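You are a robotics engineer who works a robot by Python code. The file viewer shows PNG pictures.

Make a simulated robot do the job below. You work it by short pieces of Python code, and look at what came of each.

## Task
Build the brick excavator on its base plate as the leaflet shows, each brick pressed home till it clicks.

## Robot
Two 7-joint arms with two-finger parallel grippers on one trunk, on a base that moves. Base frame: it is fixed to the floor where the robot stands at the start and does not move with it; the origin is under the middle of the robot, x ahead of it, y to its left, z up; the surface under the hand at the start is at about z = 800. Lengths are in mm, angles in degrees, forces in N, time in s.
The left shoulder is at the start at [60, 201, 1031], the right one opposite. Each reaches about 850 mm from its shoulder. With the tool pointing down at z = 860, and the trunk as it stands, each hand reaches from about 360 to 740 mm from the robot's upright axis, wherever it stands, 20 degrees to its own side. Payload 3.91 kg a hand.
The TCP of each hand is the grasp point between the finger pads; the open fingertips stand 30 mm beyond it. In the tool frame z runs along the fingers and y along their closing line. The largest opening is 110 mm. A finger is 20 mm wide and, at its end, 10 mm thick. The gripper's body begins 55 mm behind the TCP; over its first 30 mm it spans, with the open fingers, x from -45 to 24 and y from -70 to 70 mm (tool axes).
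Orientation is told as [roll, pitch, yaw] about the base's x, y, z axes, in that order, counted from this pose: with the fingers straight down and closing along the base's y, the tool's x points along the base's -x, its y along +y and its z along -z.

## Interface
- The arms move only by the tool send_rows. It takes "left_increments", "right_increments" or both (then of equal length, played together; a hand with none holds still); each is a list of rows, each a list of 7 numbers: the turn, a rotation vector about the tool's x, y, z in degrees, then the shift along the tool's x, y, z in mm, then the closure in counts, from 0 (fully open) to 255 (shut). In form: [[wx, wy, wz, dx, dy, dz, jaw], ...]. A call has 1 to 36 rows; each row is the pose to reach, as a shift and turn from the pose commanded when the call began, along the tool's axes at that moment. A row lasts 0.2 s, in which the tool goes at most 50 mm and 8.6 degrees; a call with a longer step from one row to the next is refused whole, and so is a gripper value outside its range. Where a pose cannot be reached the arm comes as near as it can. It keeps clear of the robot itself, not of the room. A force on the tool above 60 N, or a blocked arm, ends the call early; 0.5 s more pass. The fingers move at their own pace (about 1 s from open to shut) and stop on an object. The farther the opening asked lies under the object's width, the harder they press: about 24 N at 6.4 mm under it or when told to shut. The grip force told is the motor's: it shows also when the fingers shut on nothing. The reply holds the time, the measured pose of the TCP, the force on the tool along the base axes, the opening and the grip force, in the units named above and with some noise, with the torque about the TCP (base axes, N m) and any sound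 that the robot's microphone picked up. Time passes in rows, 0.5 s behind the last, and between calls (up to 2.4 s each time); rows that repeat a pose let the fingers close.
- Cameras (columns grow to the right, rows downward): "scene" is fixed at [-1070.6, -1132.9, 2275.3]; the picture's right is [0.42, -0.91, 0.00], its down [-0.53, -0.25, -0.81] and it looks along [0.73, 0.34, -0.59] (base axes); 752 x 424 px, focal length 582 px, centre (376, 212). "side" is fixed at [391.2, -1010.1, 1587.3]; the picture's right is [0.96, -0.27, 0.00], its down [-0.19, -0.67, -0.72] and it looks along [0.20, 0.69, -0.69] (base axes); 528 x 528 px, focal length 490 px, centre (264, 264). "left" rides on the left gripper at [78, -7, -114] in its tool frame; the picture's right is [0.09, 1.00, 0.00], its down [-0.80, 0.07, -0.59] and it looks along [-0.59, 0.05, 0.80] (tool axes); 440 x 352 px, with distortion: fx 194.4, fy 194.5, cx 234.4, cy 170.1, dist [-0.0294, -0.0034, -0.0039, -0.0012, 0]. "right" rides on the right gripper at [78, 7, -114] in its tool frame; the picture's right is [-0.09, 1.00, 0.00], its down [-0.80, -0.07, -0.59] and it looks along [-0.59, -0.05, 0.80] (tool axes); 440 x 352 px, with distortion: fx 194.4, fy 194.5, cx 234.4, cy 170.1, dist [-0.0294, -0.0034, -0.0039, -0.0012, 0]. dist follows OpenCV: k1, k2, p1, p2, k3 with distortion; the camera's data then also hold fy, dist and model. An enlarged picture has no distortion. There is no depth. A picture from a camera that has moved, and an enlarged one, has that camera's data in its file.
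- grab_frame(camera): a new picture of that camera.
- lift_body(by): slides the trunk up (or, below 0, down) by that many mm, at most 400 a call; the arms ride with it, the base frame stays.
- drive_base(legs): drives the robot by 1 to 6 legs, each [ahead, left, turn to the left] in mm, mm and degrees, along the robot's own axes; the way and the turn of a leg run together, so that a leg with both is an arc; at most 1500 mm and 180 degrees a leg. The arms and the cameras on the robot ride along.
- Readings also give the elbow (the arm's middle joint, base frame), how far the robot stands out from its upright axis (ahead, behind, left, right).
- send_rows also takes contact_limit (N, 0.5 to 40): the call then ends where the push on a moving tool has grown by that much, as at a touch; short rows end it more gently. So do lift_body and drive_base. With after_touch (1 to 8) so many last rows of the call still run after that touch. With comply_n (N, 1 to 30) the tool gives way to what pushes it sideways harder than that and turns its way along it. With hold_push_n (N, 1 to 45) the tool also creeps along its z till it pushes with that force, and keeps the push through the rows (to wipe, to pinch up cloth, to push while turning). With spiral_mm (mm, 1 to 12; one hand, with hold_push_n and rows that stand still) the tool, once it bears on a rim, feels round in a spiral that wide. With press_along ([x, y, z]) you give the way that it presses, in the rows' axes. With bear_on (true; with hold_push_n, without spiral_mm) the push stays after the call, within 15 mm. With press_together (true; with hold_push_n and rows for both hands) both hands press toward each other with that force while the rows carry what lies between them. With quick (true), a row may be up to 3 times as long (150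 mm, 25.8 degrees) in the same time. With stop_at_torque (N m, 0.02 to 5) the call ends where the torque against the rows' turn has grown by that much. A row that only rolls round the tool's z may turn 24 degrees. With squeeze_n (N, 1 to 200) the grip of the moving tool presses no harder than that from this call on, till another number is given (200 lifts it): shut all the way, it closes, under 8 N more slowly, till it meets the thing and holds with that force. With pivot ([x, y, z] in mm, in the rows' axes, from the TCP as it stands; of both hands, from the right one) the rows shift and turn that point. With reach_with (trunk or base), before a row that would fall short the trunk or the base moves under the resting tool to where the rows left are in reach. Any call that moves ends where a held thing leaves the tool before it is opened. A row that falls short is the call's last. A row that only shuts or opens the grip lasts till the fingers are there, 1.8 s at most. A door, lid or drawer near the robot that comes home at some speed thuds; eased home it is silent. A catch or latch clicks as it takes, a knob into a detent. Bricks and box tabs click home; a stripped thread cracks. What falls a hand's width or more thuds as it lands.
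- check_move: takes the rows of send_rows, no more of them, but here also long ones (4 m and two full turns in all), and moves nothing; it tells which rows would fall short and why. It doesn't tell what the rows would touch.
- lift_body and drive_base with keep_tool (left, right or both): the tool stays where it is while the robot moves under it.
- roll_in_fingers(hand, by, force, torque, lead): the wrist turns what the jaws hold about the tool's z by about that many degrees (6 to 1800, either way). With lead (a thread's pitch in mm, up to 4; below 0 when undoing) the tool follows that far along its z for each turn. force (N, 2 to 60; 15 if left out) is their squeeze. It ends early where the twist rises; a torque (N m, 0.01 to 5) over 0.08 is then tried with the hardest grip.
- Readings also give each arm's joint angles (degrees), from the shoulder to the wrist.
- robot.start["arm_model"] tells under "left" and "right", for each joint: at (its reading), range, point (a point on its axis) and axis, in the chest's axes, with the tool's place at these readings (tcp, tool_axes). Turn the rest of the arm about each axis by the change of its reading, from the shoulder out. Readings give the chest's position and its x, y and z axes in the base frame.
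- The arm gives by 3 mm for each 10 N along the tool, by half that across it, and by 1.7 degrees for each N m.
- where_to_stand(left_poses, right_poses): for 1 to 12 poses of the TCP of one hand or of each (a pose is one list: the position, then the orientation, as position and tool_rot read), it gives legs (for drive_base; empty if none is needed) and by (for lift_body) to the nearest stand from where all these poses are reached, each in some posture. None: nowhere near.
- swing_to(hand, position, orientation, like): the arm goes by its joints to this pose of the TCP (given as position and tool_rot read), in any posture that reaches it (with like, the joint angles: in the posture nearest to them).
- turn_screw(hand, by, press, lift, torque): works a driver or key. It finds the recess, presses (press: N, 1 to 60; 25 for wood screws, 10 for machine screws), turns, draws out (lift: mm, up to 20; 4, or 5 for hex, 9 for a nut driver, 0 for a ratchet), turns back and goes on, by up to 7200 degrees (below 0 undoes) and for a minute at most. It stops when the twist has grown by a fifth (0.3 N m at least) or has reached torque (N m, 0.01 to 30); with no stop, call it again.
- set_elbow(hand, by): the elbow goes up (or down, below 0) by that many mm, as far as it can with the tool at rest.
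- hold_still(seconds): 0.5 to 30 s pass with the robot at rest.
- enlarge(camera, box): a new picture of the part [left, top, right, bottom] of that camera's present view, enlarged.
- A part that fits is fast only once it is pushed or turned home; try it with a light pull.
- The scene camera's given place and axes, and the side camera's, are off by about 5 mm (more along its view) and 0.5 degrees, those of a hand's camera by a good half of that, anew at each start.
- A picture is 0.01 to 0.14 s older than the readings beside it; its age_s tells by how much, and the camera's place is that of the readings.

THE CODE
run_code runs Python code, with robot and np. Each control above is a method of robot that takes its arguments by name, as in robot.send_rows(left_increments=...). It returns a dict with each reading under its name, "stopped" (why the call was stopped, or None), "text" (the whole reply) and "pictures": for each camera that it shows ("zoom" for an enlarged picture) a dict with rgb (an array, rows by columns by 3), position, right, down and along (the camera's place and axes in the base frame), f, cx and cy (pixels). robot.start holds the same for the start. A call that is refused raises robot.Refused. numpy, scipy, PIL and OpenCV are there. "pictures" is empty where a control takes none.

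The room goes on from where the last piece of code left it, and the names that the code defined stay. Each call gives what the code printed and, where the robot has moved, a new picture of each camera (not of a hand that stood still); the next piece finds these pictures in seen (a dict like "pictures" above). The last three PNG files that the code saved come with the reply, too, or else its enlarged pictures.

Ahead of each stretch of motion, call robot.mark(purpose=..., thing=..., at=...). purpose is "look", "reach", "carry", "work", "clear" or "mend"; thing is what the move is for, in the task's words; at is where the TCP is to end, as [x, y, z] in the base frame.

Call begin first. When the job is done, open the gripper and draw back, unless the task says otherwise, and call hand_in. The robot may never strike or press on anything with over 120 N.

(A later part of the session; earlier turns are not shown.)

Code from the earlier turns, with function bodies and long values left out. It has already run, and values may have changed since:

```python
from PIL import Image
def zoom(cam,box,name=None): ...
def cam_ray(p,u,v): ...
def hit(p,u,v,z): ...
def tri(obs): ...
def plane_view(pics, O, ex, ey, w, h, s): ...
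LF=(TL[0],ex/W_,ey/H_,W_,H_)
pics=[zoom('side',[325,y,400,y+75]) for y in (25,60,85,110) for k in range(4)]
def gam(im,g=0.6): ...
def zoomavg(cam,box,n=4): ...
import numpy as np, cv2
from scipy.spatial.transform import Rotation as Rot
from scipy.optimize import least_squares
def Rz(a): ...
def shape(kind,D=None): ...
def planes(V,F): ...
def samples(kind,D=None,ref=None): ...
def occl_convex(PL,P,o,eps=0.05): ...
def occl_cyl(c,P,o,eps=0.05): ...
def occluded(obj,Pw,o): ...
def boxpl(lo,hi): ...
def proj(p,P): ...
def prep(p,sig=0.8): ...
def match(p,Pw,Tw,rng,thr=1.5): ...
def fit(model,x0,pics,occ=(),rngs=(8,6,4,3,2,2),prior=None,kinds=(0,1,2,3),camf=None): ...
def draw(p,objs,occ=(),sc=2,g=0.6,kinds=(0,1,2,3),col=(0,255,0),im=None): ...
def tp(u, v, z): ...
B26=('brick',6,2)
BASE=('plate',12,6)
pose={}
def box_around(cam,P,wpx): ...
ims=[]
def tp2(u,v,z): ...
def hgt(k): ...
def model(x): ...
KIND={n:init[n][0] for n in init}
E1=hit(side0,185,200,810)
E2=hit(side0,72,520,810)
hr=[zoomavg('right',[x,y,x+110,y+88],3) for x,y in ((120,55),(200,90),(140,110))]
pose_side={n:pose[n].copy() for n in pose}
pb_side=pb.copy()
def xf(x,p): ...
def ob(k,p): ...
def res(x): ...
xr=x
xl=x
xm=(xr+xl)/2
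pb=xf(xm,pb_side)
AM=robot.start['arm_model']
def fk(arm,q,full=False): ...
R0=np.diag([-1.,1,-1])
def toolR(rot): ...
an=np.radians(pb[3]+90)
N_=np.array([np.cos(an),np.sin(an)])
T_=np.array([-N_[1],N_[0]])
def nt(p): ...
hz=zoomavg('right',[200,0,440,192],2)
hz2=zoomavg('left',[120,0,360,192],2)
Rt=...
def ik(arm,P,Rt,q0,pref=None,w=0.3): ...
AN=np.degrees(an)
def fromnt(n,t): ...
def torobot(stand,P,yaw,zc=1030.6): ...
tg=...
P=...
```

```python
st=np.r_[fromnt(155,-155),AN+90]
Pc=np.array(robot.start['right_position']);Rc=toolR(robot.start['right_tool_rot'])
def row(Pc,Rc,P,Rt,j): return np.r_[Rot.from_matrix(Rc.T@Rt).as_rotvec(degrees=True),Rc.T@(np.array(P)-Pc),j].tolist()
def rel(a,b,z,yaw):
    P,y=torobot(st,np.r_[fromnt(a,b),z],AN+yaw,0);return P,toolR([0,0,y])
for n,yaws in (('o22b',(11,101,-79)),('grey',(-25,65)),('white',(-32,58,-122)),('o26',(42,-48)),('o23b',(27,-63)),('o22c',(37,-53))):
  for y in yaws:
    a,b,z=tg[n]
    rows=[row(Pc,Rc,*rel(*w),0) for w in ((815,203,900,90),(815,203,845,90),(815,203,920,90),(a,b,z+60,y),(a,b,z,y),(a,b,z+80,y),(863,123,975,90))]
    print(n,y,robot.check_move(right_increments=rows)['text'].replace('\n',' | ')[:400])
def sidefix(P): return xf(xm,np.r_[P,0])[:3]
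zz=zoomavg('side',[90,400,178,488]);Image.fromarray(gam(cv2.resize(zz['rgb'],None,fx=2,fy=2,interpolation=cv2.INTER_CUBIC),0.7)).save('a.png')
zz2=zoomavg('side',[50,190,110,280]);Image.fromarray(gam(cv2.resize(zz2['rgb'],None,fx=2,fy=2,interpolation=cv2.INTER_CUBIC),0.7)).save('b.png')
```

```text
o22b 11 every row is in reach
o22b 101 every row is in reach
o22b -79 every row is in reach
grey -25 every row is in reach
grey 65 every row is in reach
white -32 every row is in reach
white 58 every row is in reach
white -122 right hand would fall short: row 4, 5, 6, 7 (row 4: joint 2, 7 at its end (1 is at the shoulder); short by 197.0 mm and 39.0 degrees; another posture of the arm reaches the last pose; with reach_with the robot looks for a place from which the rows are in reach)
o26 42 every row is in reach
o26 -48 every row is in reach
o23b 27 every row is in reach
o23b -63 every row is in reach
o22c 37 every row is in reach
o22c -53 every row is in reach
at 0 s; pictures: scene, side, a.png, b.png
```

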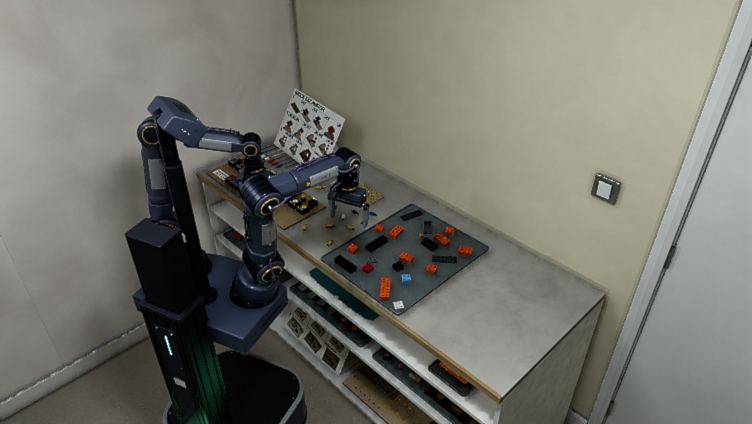

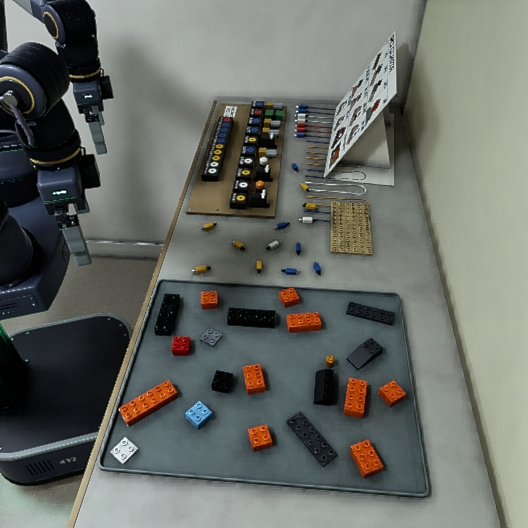

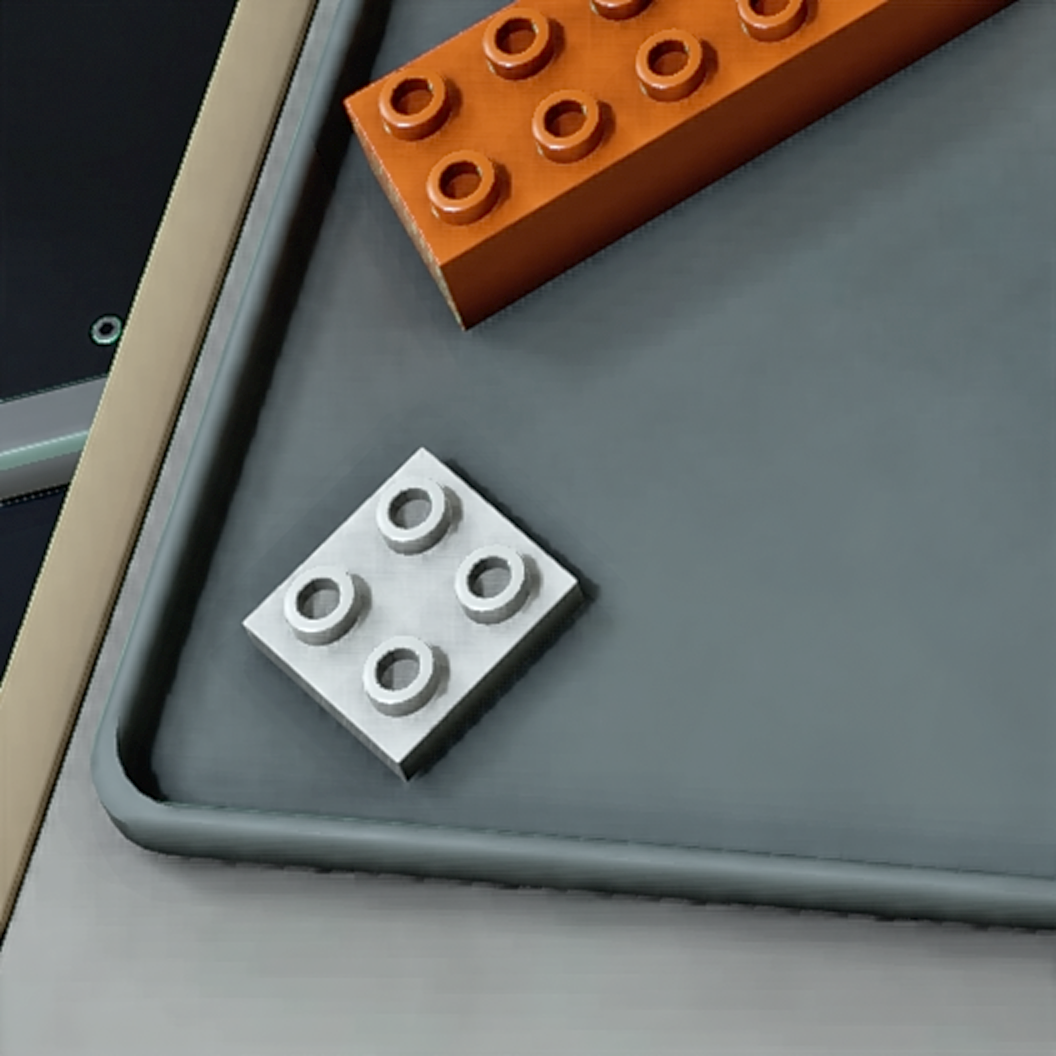

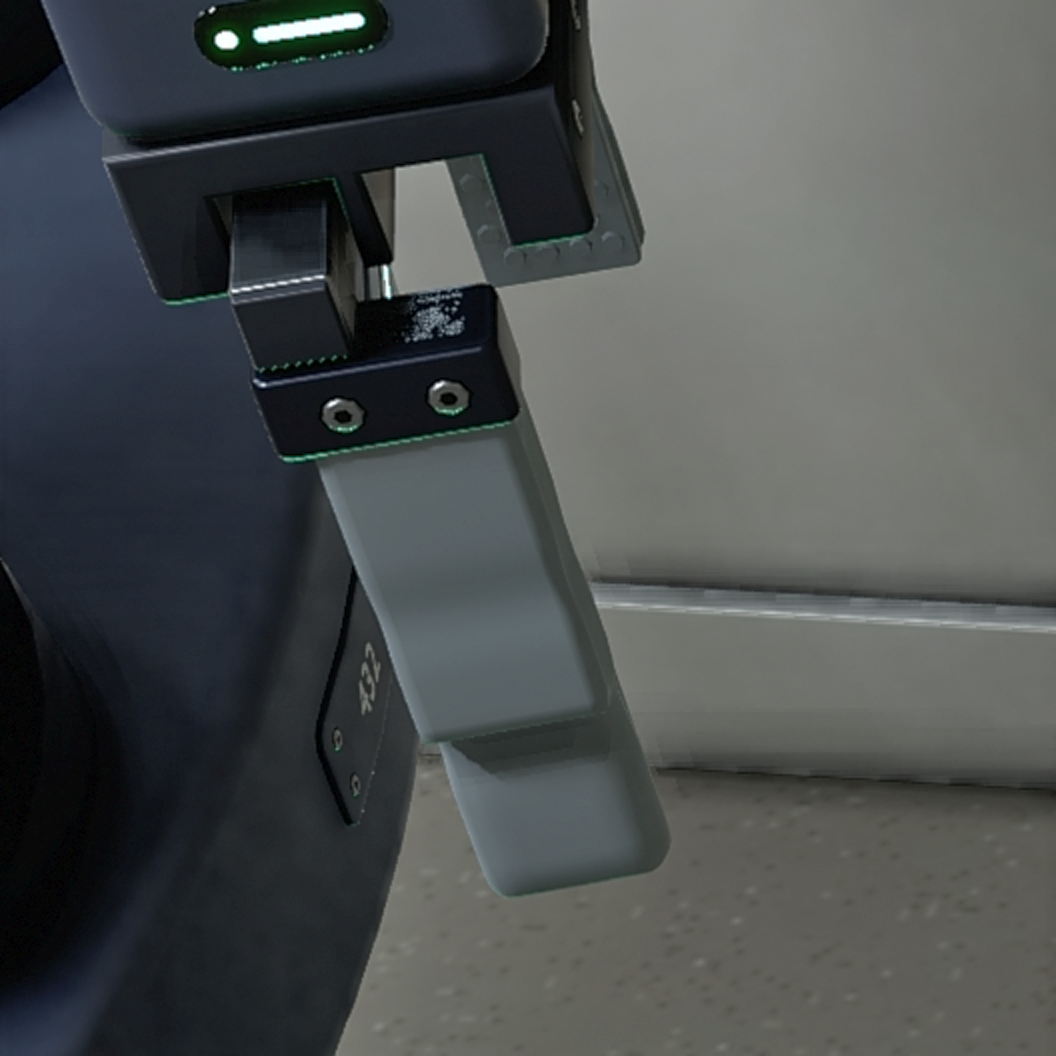

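```python
for uv in ((160,780),(290,330),(200,803),(1000,875)): print('rim',nt(sidefix(hit(zz,uv[0]/2,uv[1]/2,813))),nt(sidefix(hit(zz,uv[0]/2,uv[1]/2,821))))
mot=r'''
from scipy.interpolate import CubicSpline
S={'r':robot.start,'jaw':0}
LOG=[]
def cur():
    r=S['r'];return np.array(r['right_position'],float),toolR(r['right_tool_rot'])
def yawof(R): return np.degrees(np.arctan2(-R[1,0],-R[0,0]))
def jaw(w): return float(np.clip((110-w)/110*255,0,255))
def brief(r):
    ks=('clock','right_position','right_tool_rot','right_ft_force','right_moment','right_opening','right_grip_force','right_joint angles')
    print(' '.join(f"{k.replace('right_','')}={r.get(k)}" for k in ks),'| stopped:',r['stopped'])
    skip=('clock','left_','right_position','right_tool','right_ft_force:','right_moment','right_opening','right_grip_f','right_joint','right_elbow','trunk t','robot x','stands','chest')
    for l in r['text'].split('\n'):
        if l.strip() and not l.startswith(skip): print('   >',l)
def send(rows,**kw):
    rows=[[float(v) for v in q[:6]]+[int(round(q[6]))] for q in rows]
    r=robot.send_rows(right_increments=rows,**kw);S['r']=r;S['jaw']=rows[-1][6];LOG.append((rows,kw,r['text']));brief(r);return r
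def rowto(P,Rt,j):
    Pc,Rc=cur();return row(Pc,Rc,P,Rt,j)
def path(wps,Rt=None,j=None,v=220,w=36,blend=35,turn=(0.08,0.92),jspan=(0.15,0.7),acc=450):
    """smooth rows through waypoints (corners rounded), turning on the way"""
    Pc,Rc=cur();pts=[Pc]+[np.array(p,float) for p in wps];Q=[pts[0]]
    for a,b,c in zip(pts,pts[1:],pts[2:]):
        la=np.linalg.norm(b-a);lc=np.linalg.norm(c-b)
        da=min(blend,la*0.5);dc=min(blend,lc*0.5);A=b+(a-b)*da/max(la,1e-6);C=b+(c-b)*dc/max(lc,1e-6)
        Q+=[(1-t)**2*A+2*t*(1-t)*b+t*t*C for t in np.linspace(0,1,12)]
    Q.append(pts[-1]);Q=np.array(Q);s=np.r_[0,np.cumsum(np.linalg.norm(np.diff(Q,axis=0),axis=1)+1e-9)];L=s[-1]
    rv=Rot.from_matrix(Rc.T@(Rc if Rt is None else Rt)).as_rotvec(degrees=True);ang=np.linalg.norm(rv)
    j0=S['jaw'];j=j0 if j is None else j
    def ramp(u,a,b,e=0.2):
        u=np.clip((u-a)/(b-a),0,1);return np.where(u<e,u*u/(2*e),np.where(u>1-e,1-e-(1-u)**2/(2*e),u-e/2))/(1-e)
    for n in range(1,37):
        T=n*0.2;u=np.arange(n+1)/n;e=min(0.5,0.6/T);d=ramp(u,0,1,e)*L;f=ramp(u,*turn,0.15)
        if np.diff(d).max()<=v*0.2 and L/(1-e)/T/(e*T)<=acc and np.diff(f).max()*ang<=min(w*0.2,8.5) or (n==36):break
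    g=ramp(u,*jspan);rows=[]
    for k in range(1,n+1):
        P=np.array([np.interp(d[k],s,Q[:,i]) for i in range(3)]);rows.append(np.r_[rv*f[k],Rc.T@(P-Pc),j0+(j-j0)*g[k]].tolist())
    return rows
def go(wps,Rt=None,j=None,check=True,**kw):
    rows=path(wps,Rt,j,**kw)
    if check:
        t=robot.check_move(right_increments=[q[:6]+[int(q[6])] for q in rows])['text']
        if 'every row is in reach' not in t: raise Exception(t)
    return send(rows)
def mark(p,t,at): robot.mark(purpose=p,thing=t,at=[float(round(v,1)) for v in at])
'''
open('mot.py','w').write(mot);exec(mot)
p=pose['k26a'];yw=p[3]+180;H=np.r_[p[:2],885]
mark('reach','black 2x6 brick',np.r_[p[:2],838])
r=go([H+[0,0,45],H],toolR([0,0,yw]),jaw(48),blend=60,w=40)
```

```text
rim [ 439.93 -478.38] [ 442.93 -481.61]
rim [ 436.58 -414.25] [ 439.61 -418.14]
rim [ 446.26 -480.84] [ 449.19 -484.04]
rim [ 554.19 -479.42] [ 556.   -482.64]
clock=3.1 position=[373.8, -330.2, 885.3] tool_rot=[0.2, 0.0, 69.7] ft_force=[0.4, 0.2, 0.3] moment=[-0.02, 0.01, 0.01] opening=47.9 grip_force=0.0 joint angles=[23.0, 18.6, 6.3, 116.2, -31.4, 43.8, -64.1] | stopped: None
   > right joints allow a turn about the tool's z of: [300.0, -120.0]
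at 3 s; pictures: scene, right, side
```

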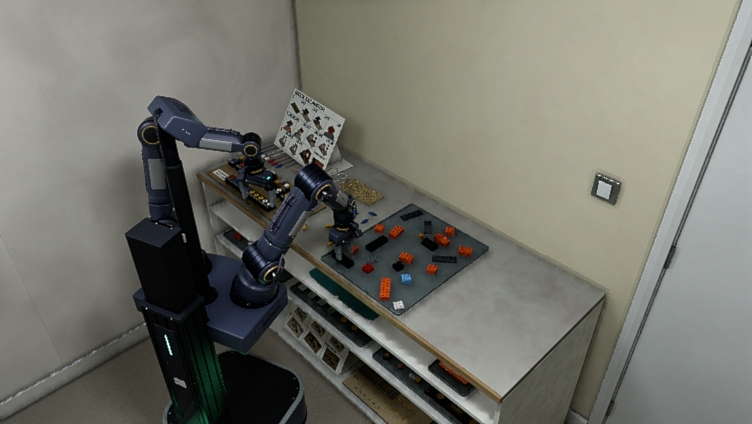

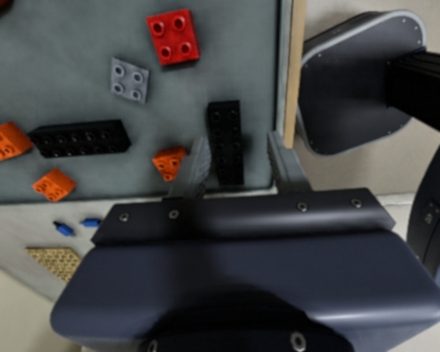

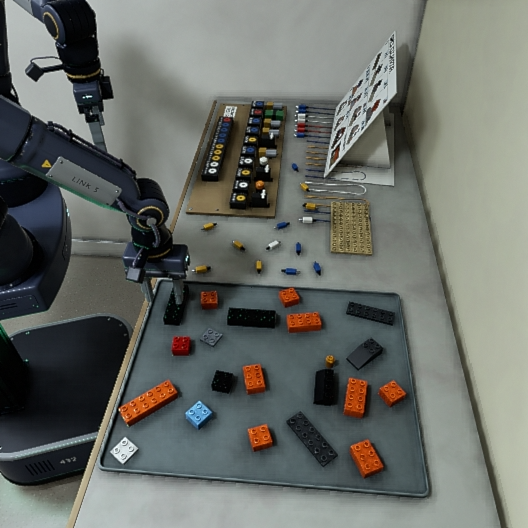

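```python
for k in range(3):
    z=zoom('right',[150,60,300,180]);print(z['position'],np.round(z['along'],4).tolist(),np.round(z['right'],4).tolist(),z['f'],z['cx'],z['cy'])
print(S['r']['pictures']['right']['position'],seen['right']['position'])
P,Rt=cur();print(Rt.T@(z['position']-P),(Rt.T@np.array([z['right'],z['down'],z['along']]).T).T.round(4).tolist())
P=np.array(robot.start['right_position']);Rt=toolR(robot.start['right_tool_rot']);z=hr[0];print(Rt.T@(z['position']-P),(Rt.T@np.array([z['right'],z['down'],z['along']]).T).T.round(4).tolist())
h1=[zoomavg('right',[x,y,x+110,y+88],3) for x,y in ((100,0),(170,95),(90,50),(20,105),(110,120),(10,200))]
ims=[draw(h,[ob(KIND[n],pose[n]) for n in pose]+[ob(BASE,pb)],sc=1.4) for h in h1]
ims=[cv2.resize(i,(616,492)) for i in ims]
Image.fromarray(np.vstack([np.hstack(ims[:3]),np.hstack(ims[3:])])).save('a.png')
pics=[zoom('scene',[x,y,x+80,y+45]) for y in (85,100,110,125,135) for x in (270,275) for k in range(3)]
leaf=plane_view(pics,*LF,4.5);Image.fromarray(gam(leaf,0.7)[520:]).save('b.png')
```

```text
[ 341.7 -401.4  998.1] [0.2543, 0.5372, -0.8043] [-0.9029, 0.43, 0.0017] 563.6 247.2 321.3
[ 341.7 -401.4  998.1] [0.2543, 0.5372, -0.8043] [-0.9029, 0.43, 0.0017] 563.6 247.2 321.3
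[ 341.7 -401.4  998.1] [0.2543, 0.5372, -0.8043] [-0.9029, 0.43, 0.0017] 563.6 247.2 321.3
Traceback (most recent call last):
  File "code19", line 4, in <module>
    print(S['r']['pictures']['right']['position'],seen['right']['position'])
          ~~~~~~~~~~~~~~~~~~^^^^^^^^^
KeyError: 'right'
at 3 s; pictures: 218_zoom.png, 219_zoom.png, 220_zoom.png
```

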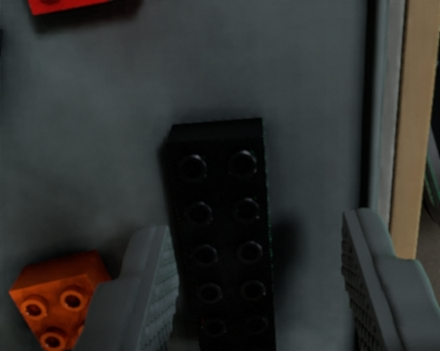

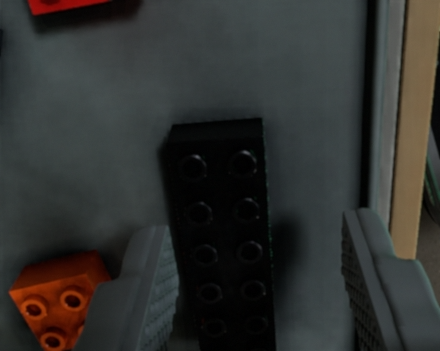

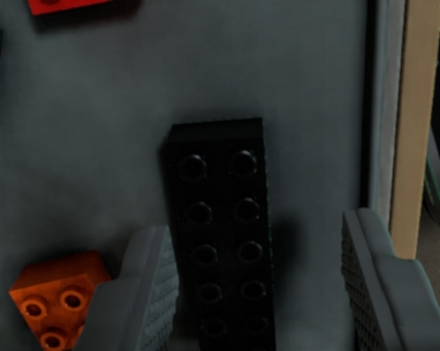

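```python
P,Rt=cur();print(Rt.T@(z['position']-P),(Rt.T@np.array([z['right'],z['down'],z['along']]).T).T.round(4).tolist())
P=np.array(robot.start['right_position']);Rt=toolR(robot.start['right_tool_rot']);z=hr[0];print(Rt.T@(z['position']-P),(Rt.T@np.array([z['right'],z['down'],z['along']]).T).T.round(4).tolist())
h1=[zoomavg('right',[x,y,x+110,y+88],3) for x,y in ((100,0),(180,95),(90,50),(20,105),(110,120),(10,200))]
ims=[draw(h,[ob(KIND[n],pose[n]) for n in pose]+[ob(BASE,pb)],sc=1.4) for h in h1]
ims=[cv2.resize(i,(616,492)) for i in ims]
Image.fromarray(np.vstack([np.hstack(ims[:3]),np.hstack(ims[3:])])).save('a.png')
pics=[zoom('scene',[x,y,x+80,y+45]) for y in (85,100,110,125,135) for x in (270,275) for k in range(3)]
leaf=plane_view(pics,*LF,4.5);Image.fromarray(gam(leaf,0.7)[520:]).save('b.png')
```

```text
[  77.91    5.8  -112.78] [[-0.09, 0.996, 0.0018], [-0.8008, -0.0714, -0.5947], [-0.5921, -0.0549, 0.8041]]
[  77.6     7.8  -113.29] [[-0.0898, 0.996, 0.0023], [-0.8016, -0.0709, -0.5935], [-0.5911, -0.0552, 0.8048]]
at 3 s; pictures: a.png, b.png
```

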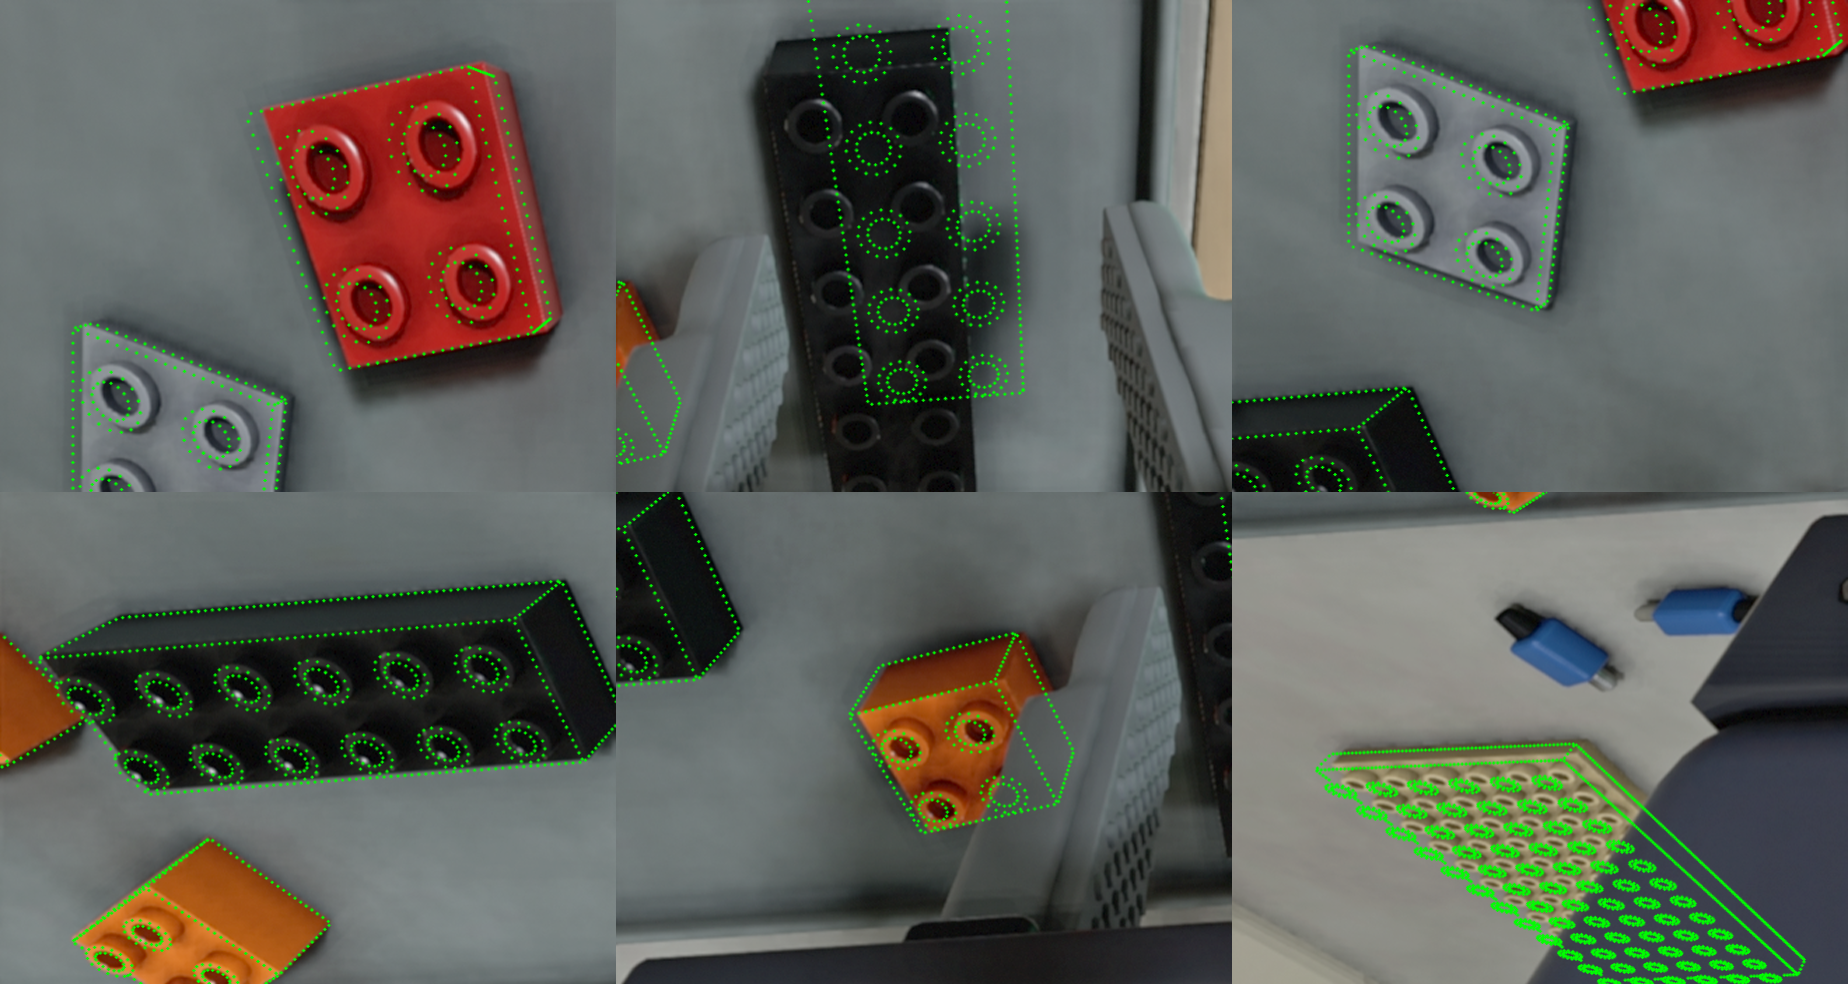

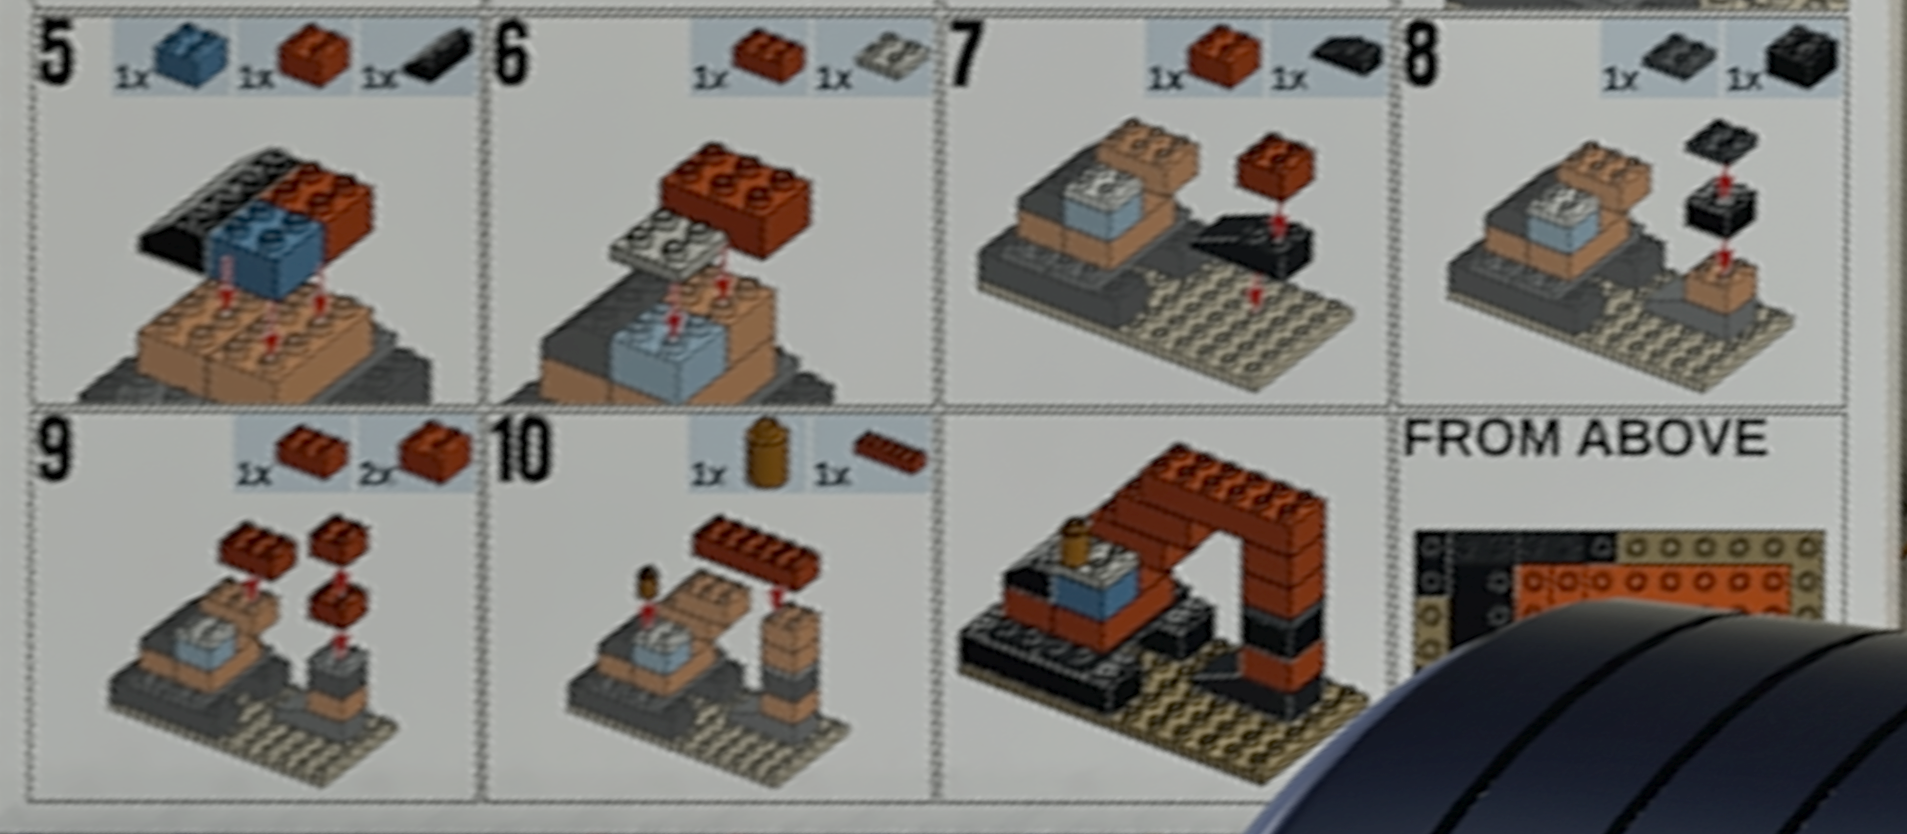

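```python
za=zoomavg('side',[120,240,230,350]);
Image.fromarray(draw(za,[ob(KIND[n],pose_side[n]) for n in pose],sc=2.2)).save('a.png')
zb=zoomavg('scene',[310,215,410,272]);Image.fromarray(gam(cv2.resize(zb['rgb'],None,fx=2,fy=2,interpolation=cv2.INTER_CUBIC),0.7)).save('b.png')
print(LOG[-1][2]); print(np.array(LOG[-1][0]).round(1))
```

```text
clock: 3.1
left_position: [308.7, -21.0, 1082.0]
left_tool_rot: [0.1, 0.1, 0.0]
left_ft_force: [-0.6, -0.3, -0.1]
left_moment: [-0.03, 0.02, 0.01]
left_opening: 110.0
left_grip_force: 0.1
left_joint angles: [-42.4, 19.9, 9.8, 99.8, -15.9, 77.3, 57.9]
left_elbow: [146.1, 235.8, 1357.3]
right_position: [373.8, -330.2, 885.3]
right_tool_rot: [0.2, 0.0, 69.7]
right_ft_force: [0.4, 0.2, 0.3]
right_moment: [-0.02, 0.01, 0.01]
right_opening: 47.9
right_grip_force: 0.0
right_joint angles: [23.0, 18.6, 6.3, 116.2, -31.4, 43.8, -64.1]
right_elbow: [157.9, -351.0, 1318.0]
right joints allow a turn about the tool's z of: [300.0, -120.0]
trunk travel left (down, up): [-475.0, 115.0]
robot x, y, heading: [-2.4, 1.5, 0.2]
stands out: [436.0, 287.0, 304.0, 428.0]
chest position: [0.7, -1.7, 1030.6]
chest axes: [[1.0, 0.0, -0.0013], [0.0, 1.0, 0.0008], [0.0013, -0.0008, 1.0]]
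[[  0.    0.   -0.   -1.9   1.4   4.1   0. ]
 [  0.    0.   -2.1  -7.4   5.8  16.2   0. ]
 [  0.    0.   -8.6 -16.7  13.   36.5  10. ]
 [  0.    0.  -16.1 -27.9  21.7  60.8  34. ]
 [  0.    0.  -23.6 -39.   30.4  85.1  59. ]
 [  0.    0.  -31.1 -50.2  39.1 109.4  84. ]
 [  0.    0.  -38.7 -61.3  47.8 133.7 109. ]
 [  0.1   0.  -46.2 -72.5  56.5 158.  133. ]
 [  0.1   0.  -53.7 -82.9  64.6 182.8 144. ]
 [  0.1   0.1 -61.2 -91.4  71.2 208.8 144. ]
 [  0.1   0.1 -67.7 -94.3  73.5 231.8 144. ]
 [  0.1   0.1 -69.8 -94.3  73.4 245.8 144. ]
 [  0.1   0.1 -69.8 -94.3  73.4 250.5 144. ]]
at 3 s; pictures: a.png, b.png
```

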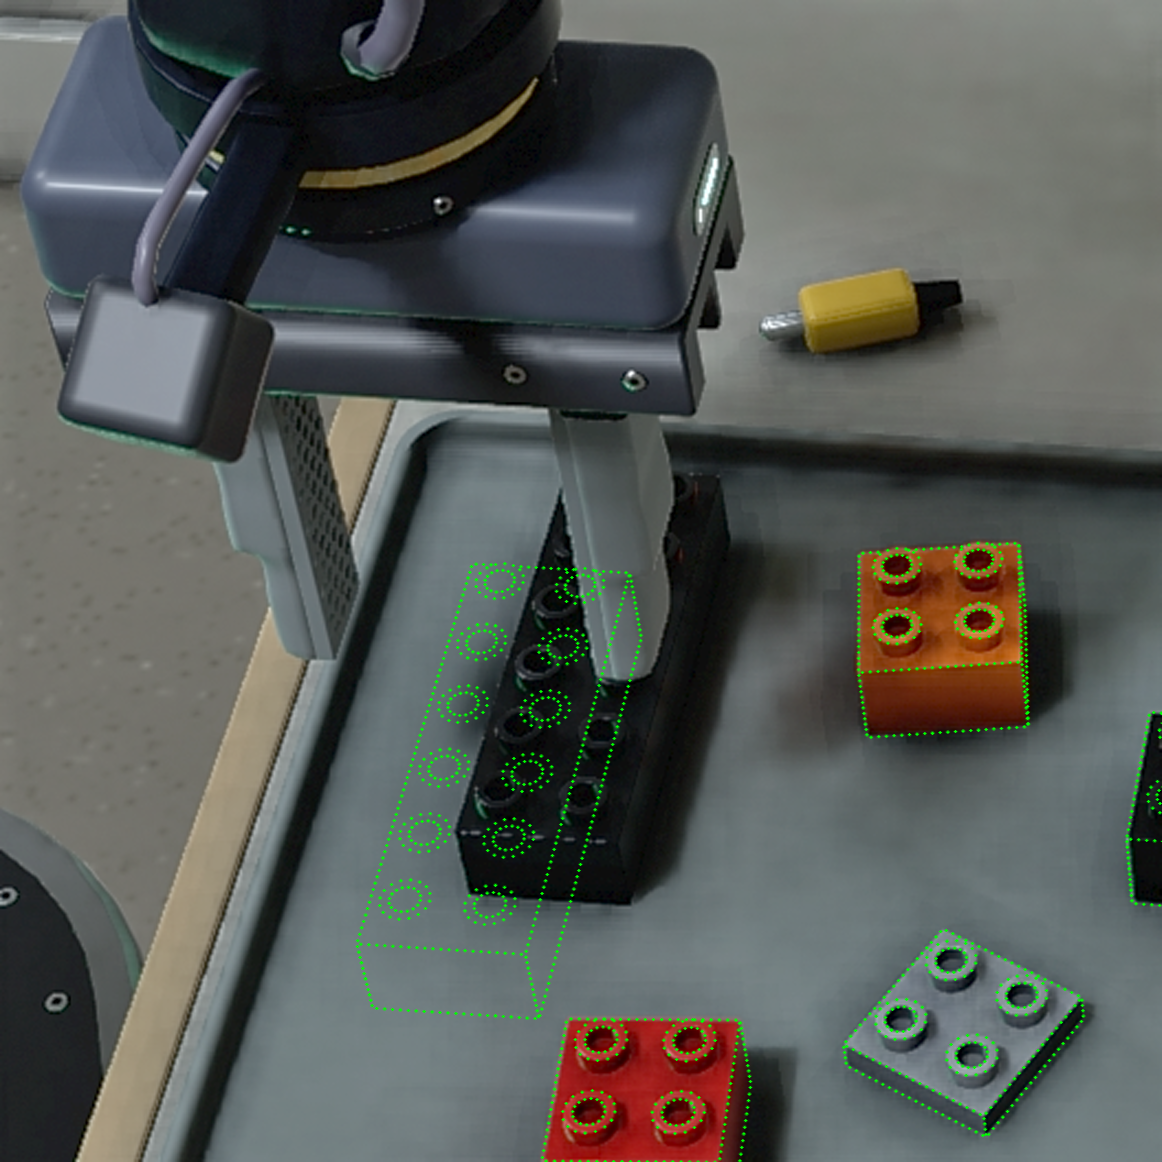

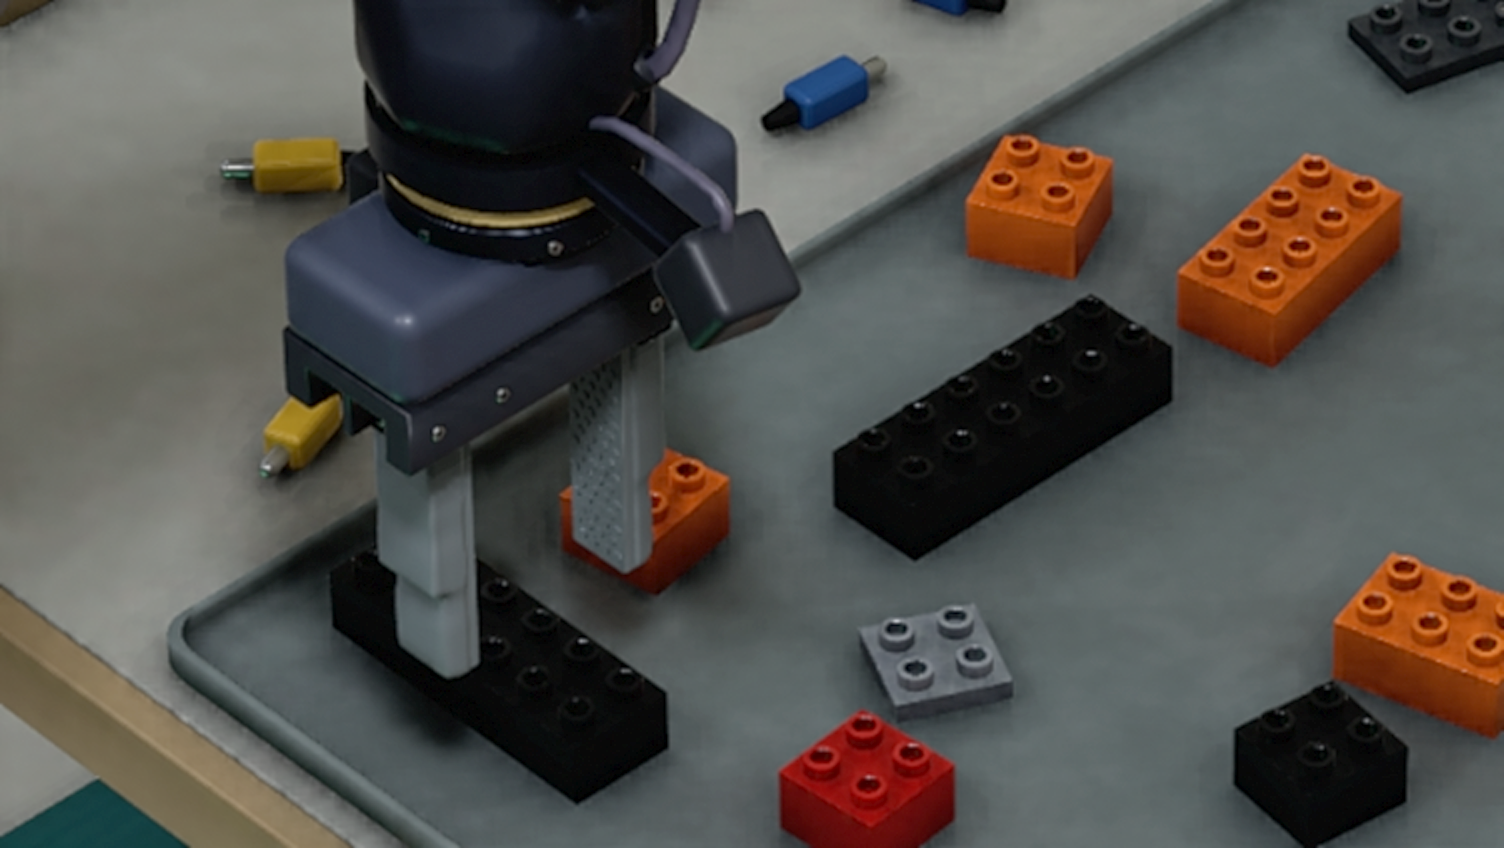

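```python
zf=[zoomavg('right',b,4) for b in ([165,120,238,178],[250,115,323,173])]
Image.fromarray(np.hstack([gam(cv2.resize(z['rgb'],None,fx=2,fy=2,interpolation=cv2.INTER_CUBIC),0.8) for z in zf])).save('a.png')
print([(z['rgb'].shape,z['f'],z['cx'],z['cy']) for z in zf])
p0=pose['k26a']+np.r_[fromnt(9,26),0,0]
x,inf=fit(lambda x:[ob(B26,x)],p0,[h1[1]],rngs=(14,10,8,6,4,3,2,2),prior=[10,10,3,5]);print(x,inf['n'],inf['med']);pose['k26a']=x
Image.fromarray(draw(h1[1],[ob(B26,x)],sc=2.5,g=0.45)).save('b.png')
for n,hh in (('red',[h1[0]]),('grey',[h1[2]]),('k26b',[h1[3]]),('o22a',[h1[3]])):
    x,inf=fit(lambda x:[ob(KIND[n],x)],pose[n],hh,rngs=(10,8,6,4,3,2,2),prior=[10,10,10,5],kinds=(0,1,2));print(n,x-pose[n],inf['n'],inf['med'])
```

```text
[((351, 440, 3), 1168.9, 418.0, 301.5), ((351, 440, 3), 1161.1, -93.5, 331.3)]
[ 393.72 -306.98  800.12 -110.85] 529 0.4613674651348292
red [-2.6   0.69  1.32 -0.14] 240 0.27939260114380726
grey [-2.6   0.22  1.   -0.14] 227 0.13970093640431758
k26b [-2.56 -0.23  1.25 -0.12] 565 0.40272346088074923
o22a [-6.54 -1.38  3.56  0.35] 170 0.27985484149234885
at 3 s; pictures: a.png, b.png
```

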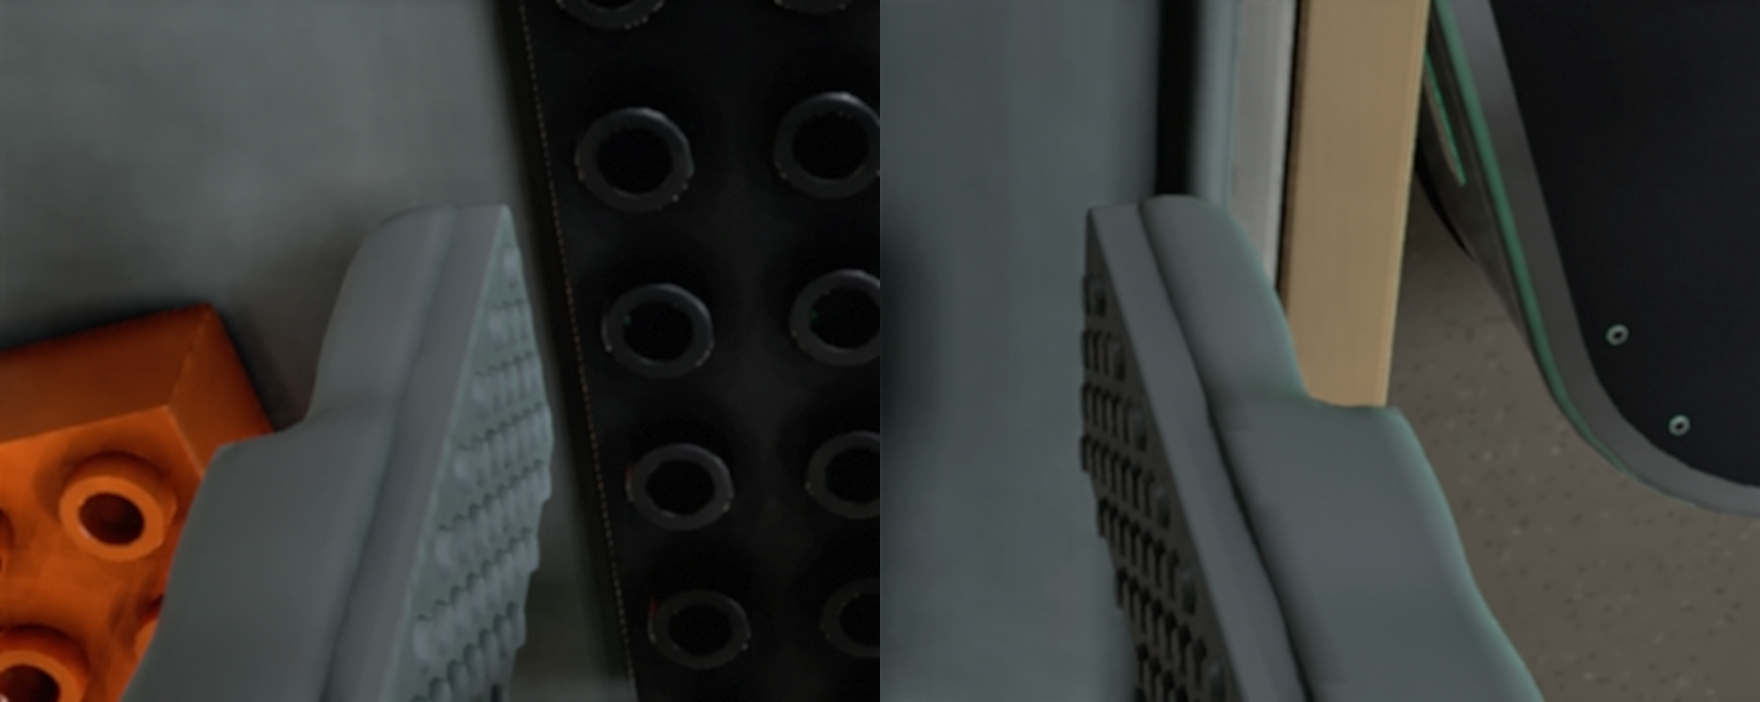

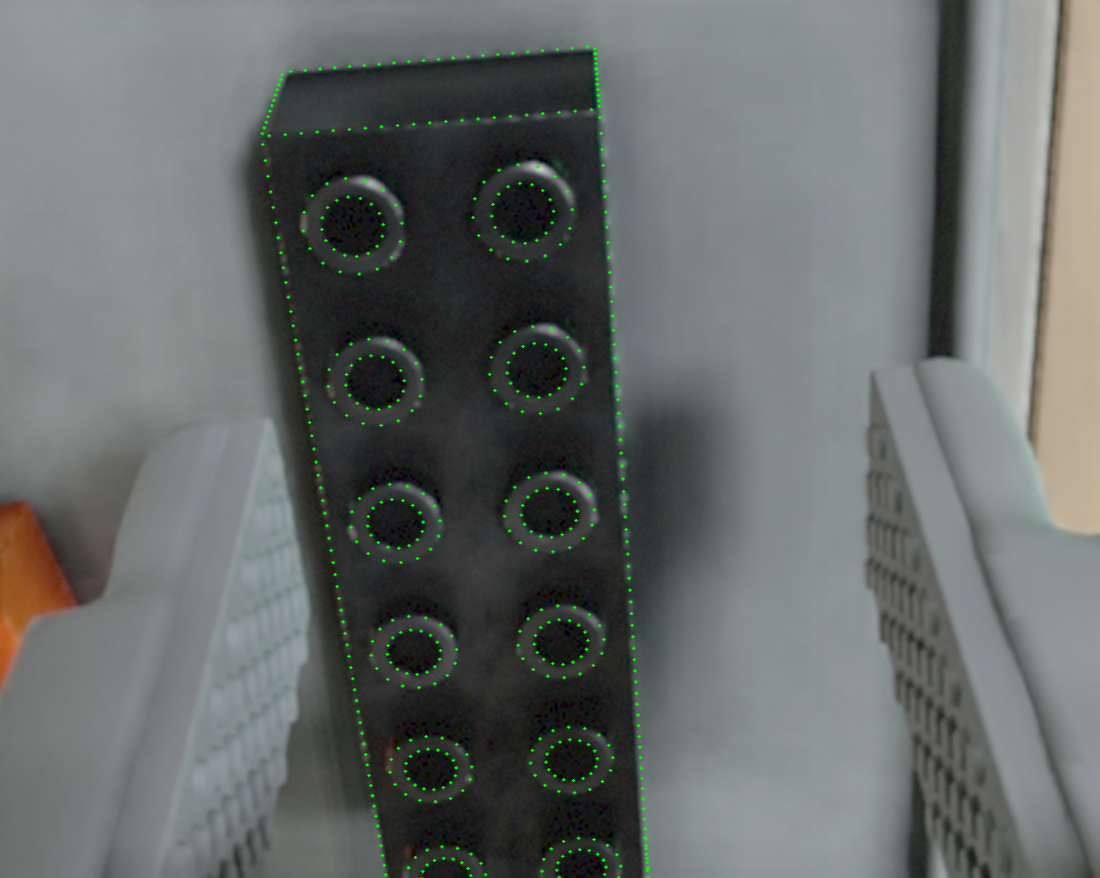

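```python
Rtc0=np.array([[-0.0899,0.996,0.002],[-0.8012,-0.0712,-0.5941],[-0.5916,-0.055,0.8044]]).T
U,_,Vt=np.linalg.svd(Rtc0);Rtc0=U@Vt   # columns: right, down, along in the tool frame
def camtool(z,c,Rtc): 
    q=dict(z);q.update(position=np.array(c),right=Rtc[:,0],down=Rtc[:,1],along=Rtc[:,2]);return q
obsF=[(zf[0],(505/2,206/2),(10,-24,30)),(zf[1],(212/2,208/2),(10,24,30)),(hz,(548/3,717/3),(10,55,30))]
def res(x):
    Rt_=Rz(x[3])@Rtc0
    return np.concatenate([(proj(camtool(z,x[:3],Rt_),np.array(P)+[0,np.sign(P[1])*x[4],0])-uv)*1160/z['f'] for z,uv,P in obsF]+[[x[4]*2]])
s=least_squares(res,[78,7,-114,0,0]);print(s.x,res(s.x))
for z,uv,P in obsF:
    q=camtool(z,[78,7,-114],Rtc0);print(hit(q,*uv,30))
for z,uv in ((zf[0],(368,240)),(zf[0],(308,415)),(zf[0],(220,447)),(zf[0],(125,700)),(zf[1],(350,225)),(zf[1],(425,395)),(zf[1],(520,410)),(zf[1],(660,700))):
    q=camtool(z,s.x[:3],Rz(s.x[3])@Rtc0);o,d=cam_ray(q,uv[0]/2,uv[1]/2);print(o+d*(9-o[0])/d[0])
```

```text
[  80.72    4.94 -114.79    0.34    0.87] [ 0.28  0.36 -0.7  -1.05  0.43  0.69  1.75]
[  7.55 -22.27  30.  ]
[ 7.62 27.33 30.  ]
[ 8.06 58.   30.  ]
[  9.   -34.46  28.78]
[  9.   -34.41   6.13]
[  9.   -39.24   3.24]
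[  9.   -38.96 -20.92]
[ 9.   33.79 27.39]
[ 9.   34.03  4.71]
[ 9.   38.95  2.17]
[  9.    38.99 -25.5 ]
at 3 s; pictures: none, as the robot has not moved
```

```python
CAM={'c':np.array([80.3,4.9,-114.6]),'R':Rz(0.3)@Rtc0}
hc=r'''
def handcam(z):
    P,Rt=cur();q=dict(z);Rw=Rt@CAM['R'];q.update(position=P+Rt@CAM['c'],right=Rw[:,0],down=Rw[:,1],along=Rw[:,2]);q['occ']=hand_occ();q['given']={k:z[k] for k in ('position','right','down','along')};return q
def hand_occ():
    P,Rt=cur();w=S['r']['right_opening']/2;o=[]
    for s in (1,-1):
        for lo,hi in (((-11.5,w-0.6,0),(11.5,w+12.5,31.5)),((-12,w-0.6,-60),(12,w+17.5,8))):
            lo=np.array(lo,float);hi=np.array(hi,float)
            if s<0: lo[1],hi[1]=-hi[1],-lo[1]
            o.append((boxpl(lo,hi),Rt,P))
    o.append((boxpl((-60,-90,-100),(27.5,90,-53)),Rt,P));return o
def rawuv(Pw):
    P,Rt=cur();X=((np.asarray(Pw)-P)@Rt-CAM['c'])@CAM['R'];X=X[X[:,2]>20];x=X[:,:2]/X[:,2:];r2=(x*x).sum(1,keepdims=True).clip(0,2.5)
    return x*(1-0.0294*r2-0.0034*r2*r2)*194.4+[234.4,170.1]
def tiles_for(objs,wt=100,n=3,mar=12):
    Pw=np.vstack([samples(o[0])[0]@o[1].T+o[2] for o in objs]);uv=rawuv(Pw);uv=uv[(uv[:,1]<200)&(uv[:,1]>-5)&(uv[:,0]>-5)&(uv[:,0]<445)]
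    lo=np.maximum(uv.min(0)-mar,0);hi=np.minimum(uv.max(0)+mar,[440,205]);sz=np.array([wt,wt*0.8]);out=[]
    cs=[]
    for k in (0,1):
        m=int(np.ceil(max(hi[k]-lo[k]-sz[k],0)/(sz[k]*0.88)))+1
        cs.append([(lo[k]+hi[k]-sz[k])/2] if m==1 else np.linspace(lo[k],hi[k]-sz[k],m))
    for y in cs[1]:
        for x in cs[0]:
            x_=int(np.clip(x,0,440-sz[0]));y_=int(np.clip(y,0,352-sz[1]))
            out.append(handcam(zoomavg('right',[x_,y_,x_+int(sz[0]),y_+int(sz[1])],n)))
    return out
def mosaic(pics,objs,sc=1.5,g=0.55,extra=(),cols=3,name='a.png'):
    ims=[]
    for p in pics:
        im=draw(p,objs,occ=extra,sc=sc,g=g)
        if extra: im=draw(p,extra,occ=objs,sc=sc,im=im,col=(255,0,255))
        ims.append(cv2.resize(im,(int(440*sc),int(352*sc))))
    cols=min(cols,len(ims))
    while len(ims)%cols: ims.append(ims[0]*0)
    Image.fromarray(np.vstack([np.hstack(ims[i:i+cols]) for i in range(0,len(ims),cols)])).save(name)
def locate(n,show=True,rngs=(12,9,6,4,3,2,2)):
    k=KIND[n];pics=tiles_for([ob(k,pose[n])]);others=[ob(KIND[m],pose[m]) for m in pose if m!=n and np.linalg.norm(pose[m][:2]-pose[n][:2])<110]
    x,inf=fit(lambda x:[ob(k,x)],pose[n],pics,occ=others,rngs=rngs,prior=[15,15,4,8],kinds=(0,1,2) if k[0]!='round' else (0,1,2,4))
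    print(n,'at',x,'moved',x-pose[n],'n',inf['n'],'med',round(inf['med'],2));pose[n]=x
    if show: mosaic(pics,[ob(k,x)])
    return inf
'''
open('hc.py','w').write(hc);exec(hc)
STN=[]
def keep_station(tag,pics): STN.append((tag,dict(S['r']),pics))
inf=locate('k26a')
p=pose['k26a'];G=np.r_[p[:2],p[2]+38];print(G,cur()[0])
if inf['med']<0.6:
    mark('reach','black 2x6 brick',G)
    go([G+[0,0,32],G],toolR([0,0,p[3]+180]),blend=14,v=90,turn=(0,0.5))
```

```text
k26a at [ 394.09 -310.08  802.21 -111.16] moved [ 0.37 -3.11  2.09 -0.3 ] n 839 med 0.47
[ 394.09 -310.08  840.21] [ 373.8 -330.2  885.3]
clock=5.2 position=[394.7, -308.9, 840.5] tool_rot=[-0.1, 0.3, 69.1] ft_force=[0.5, -1.2, -0.8] moment=[-0.03, -0.03, -0.01] opening=47.9 grip_force=0.1 joint angles=[18.8, 27.7, 3.8, 115.2, -37.0, 37.3, -54.8] | stopped: None
   > right joints allow a turn about the tool's z of: [300.0, -130.0]
at 5 s; pictures: scene, right, side, a.png
```

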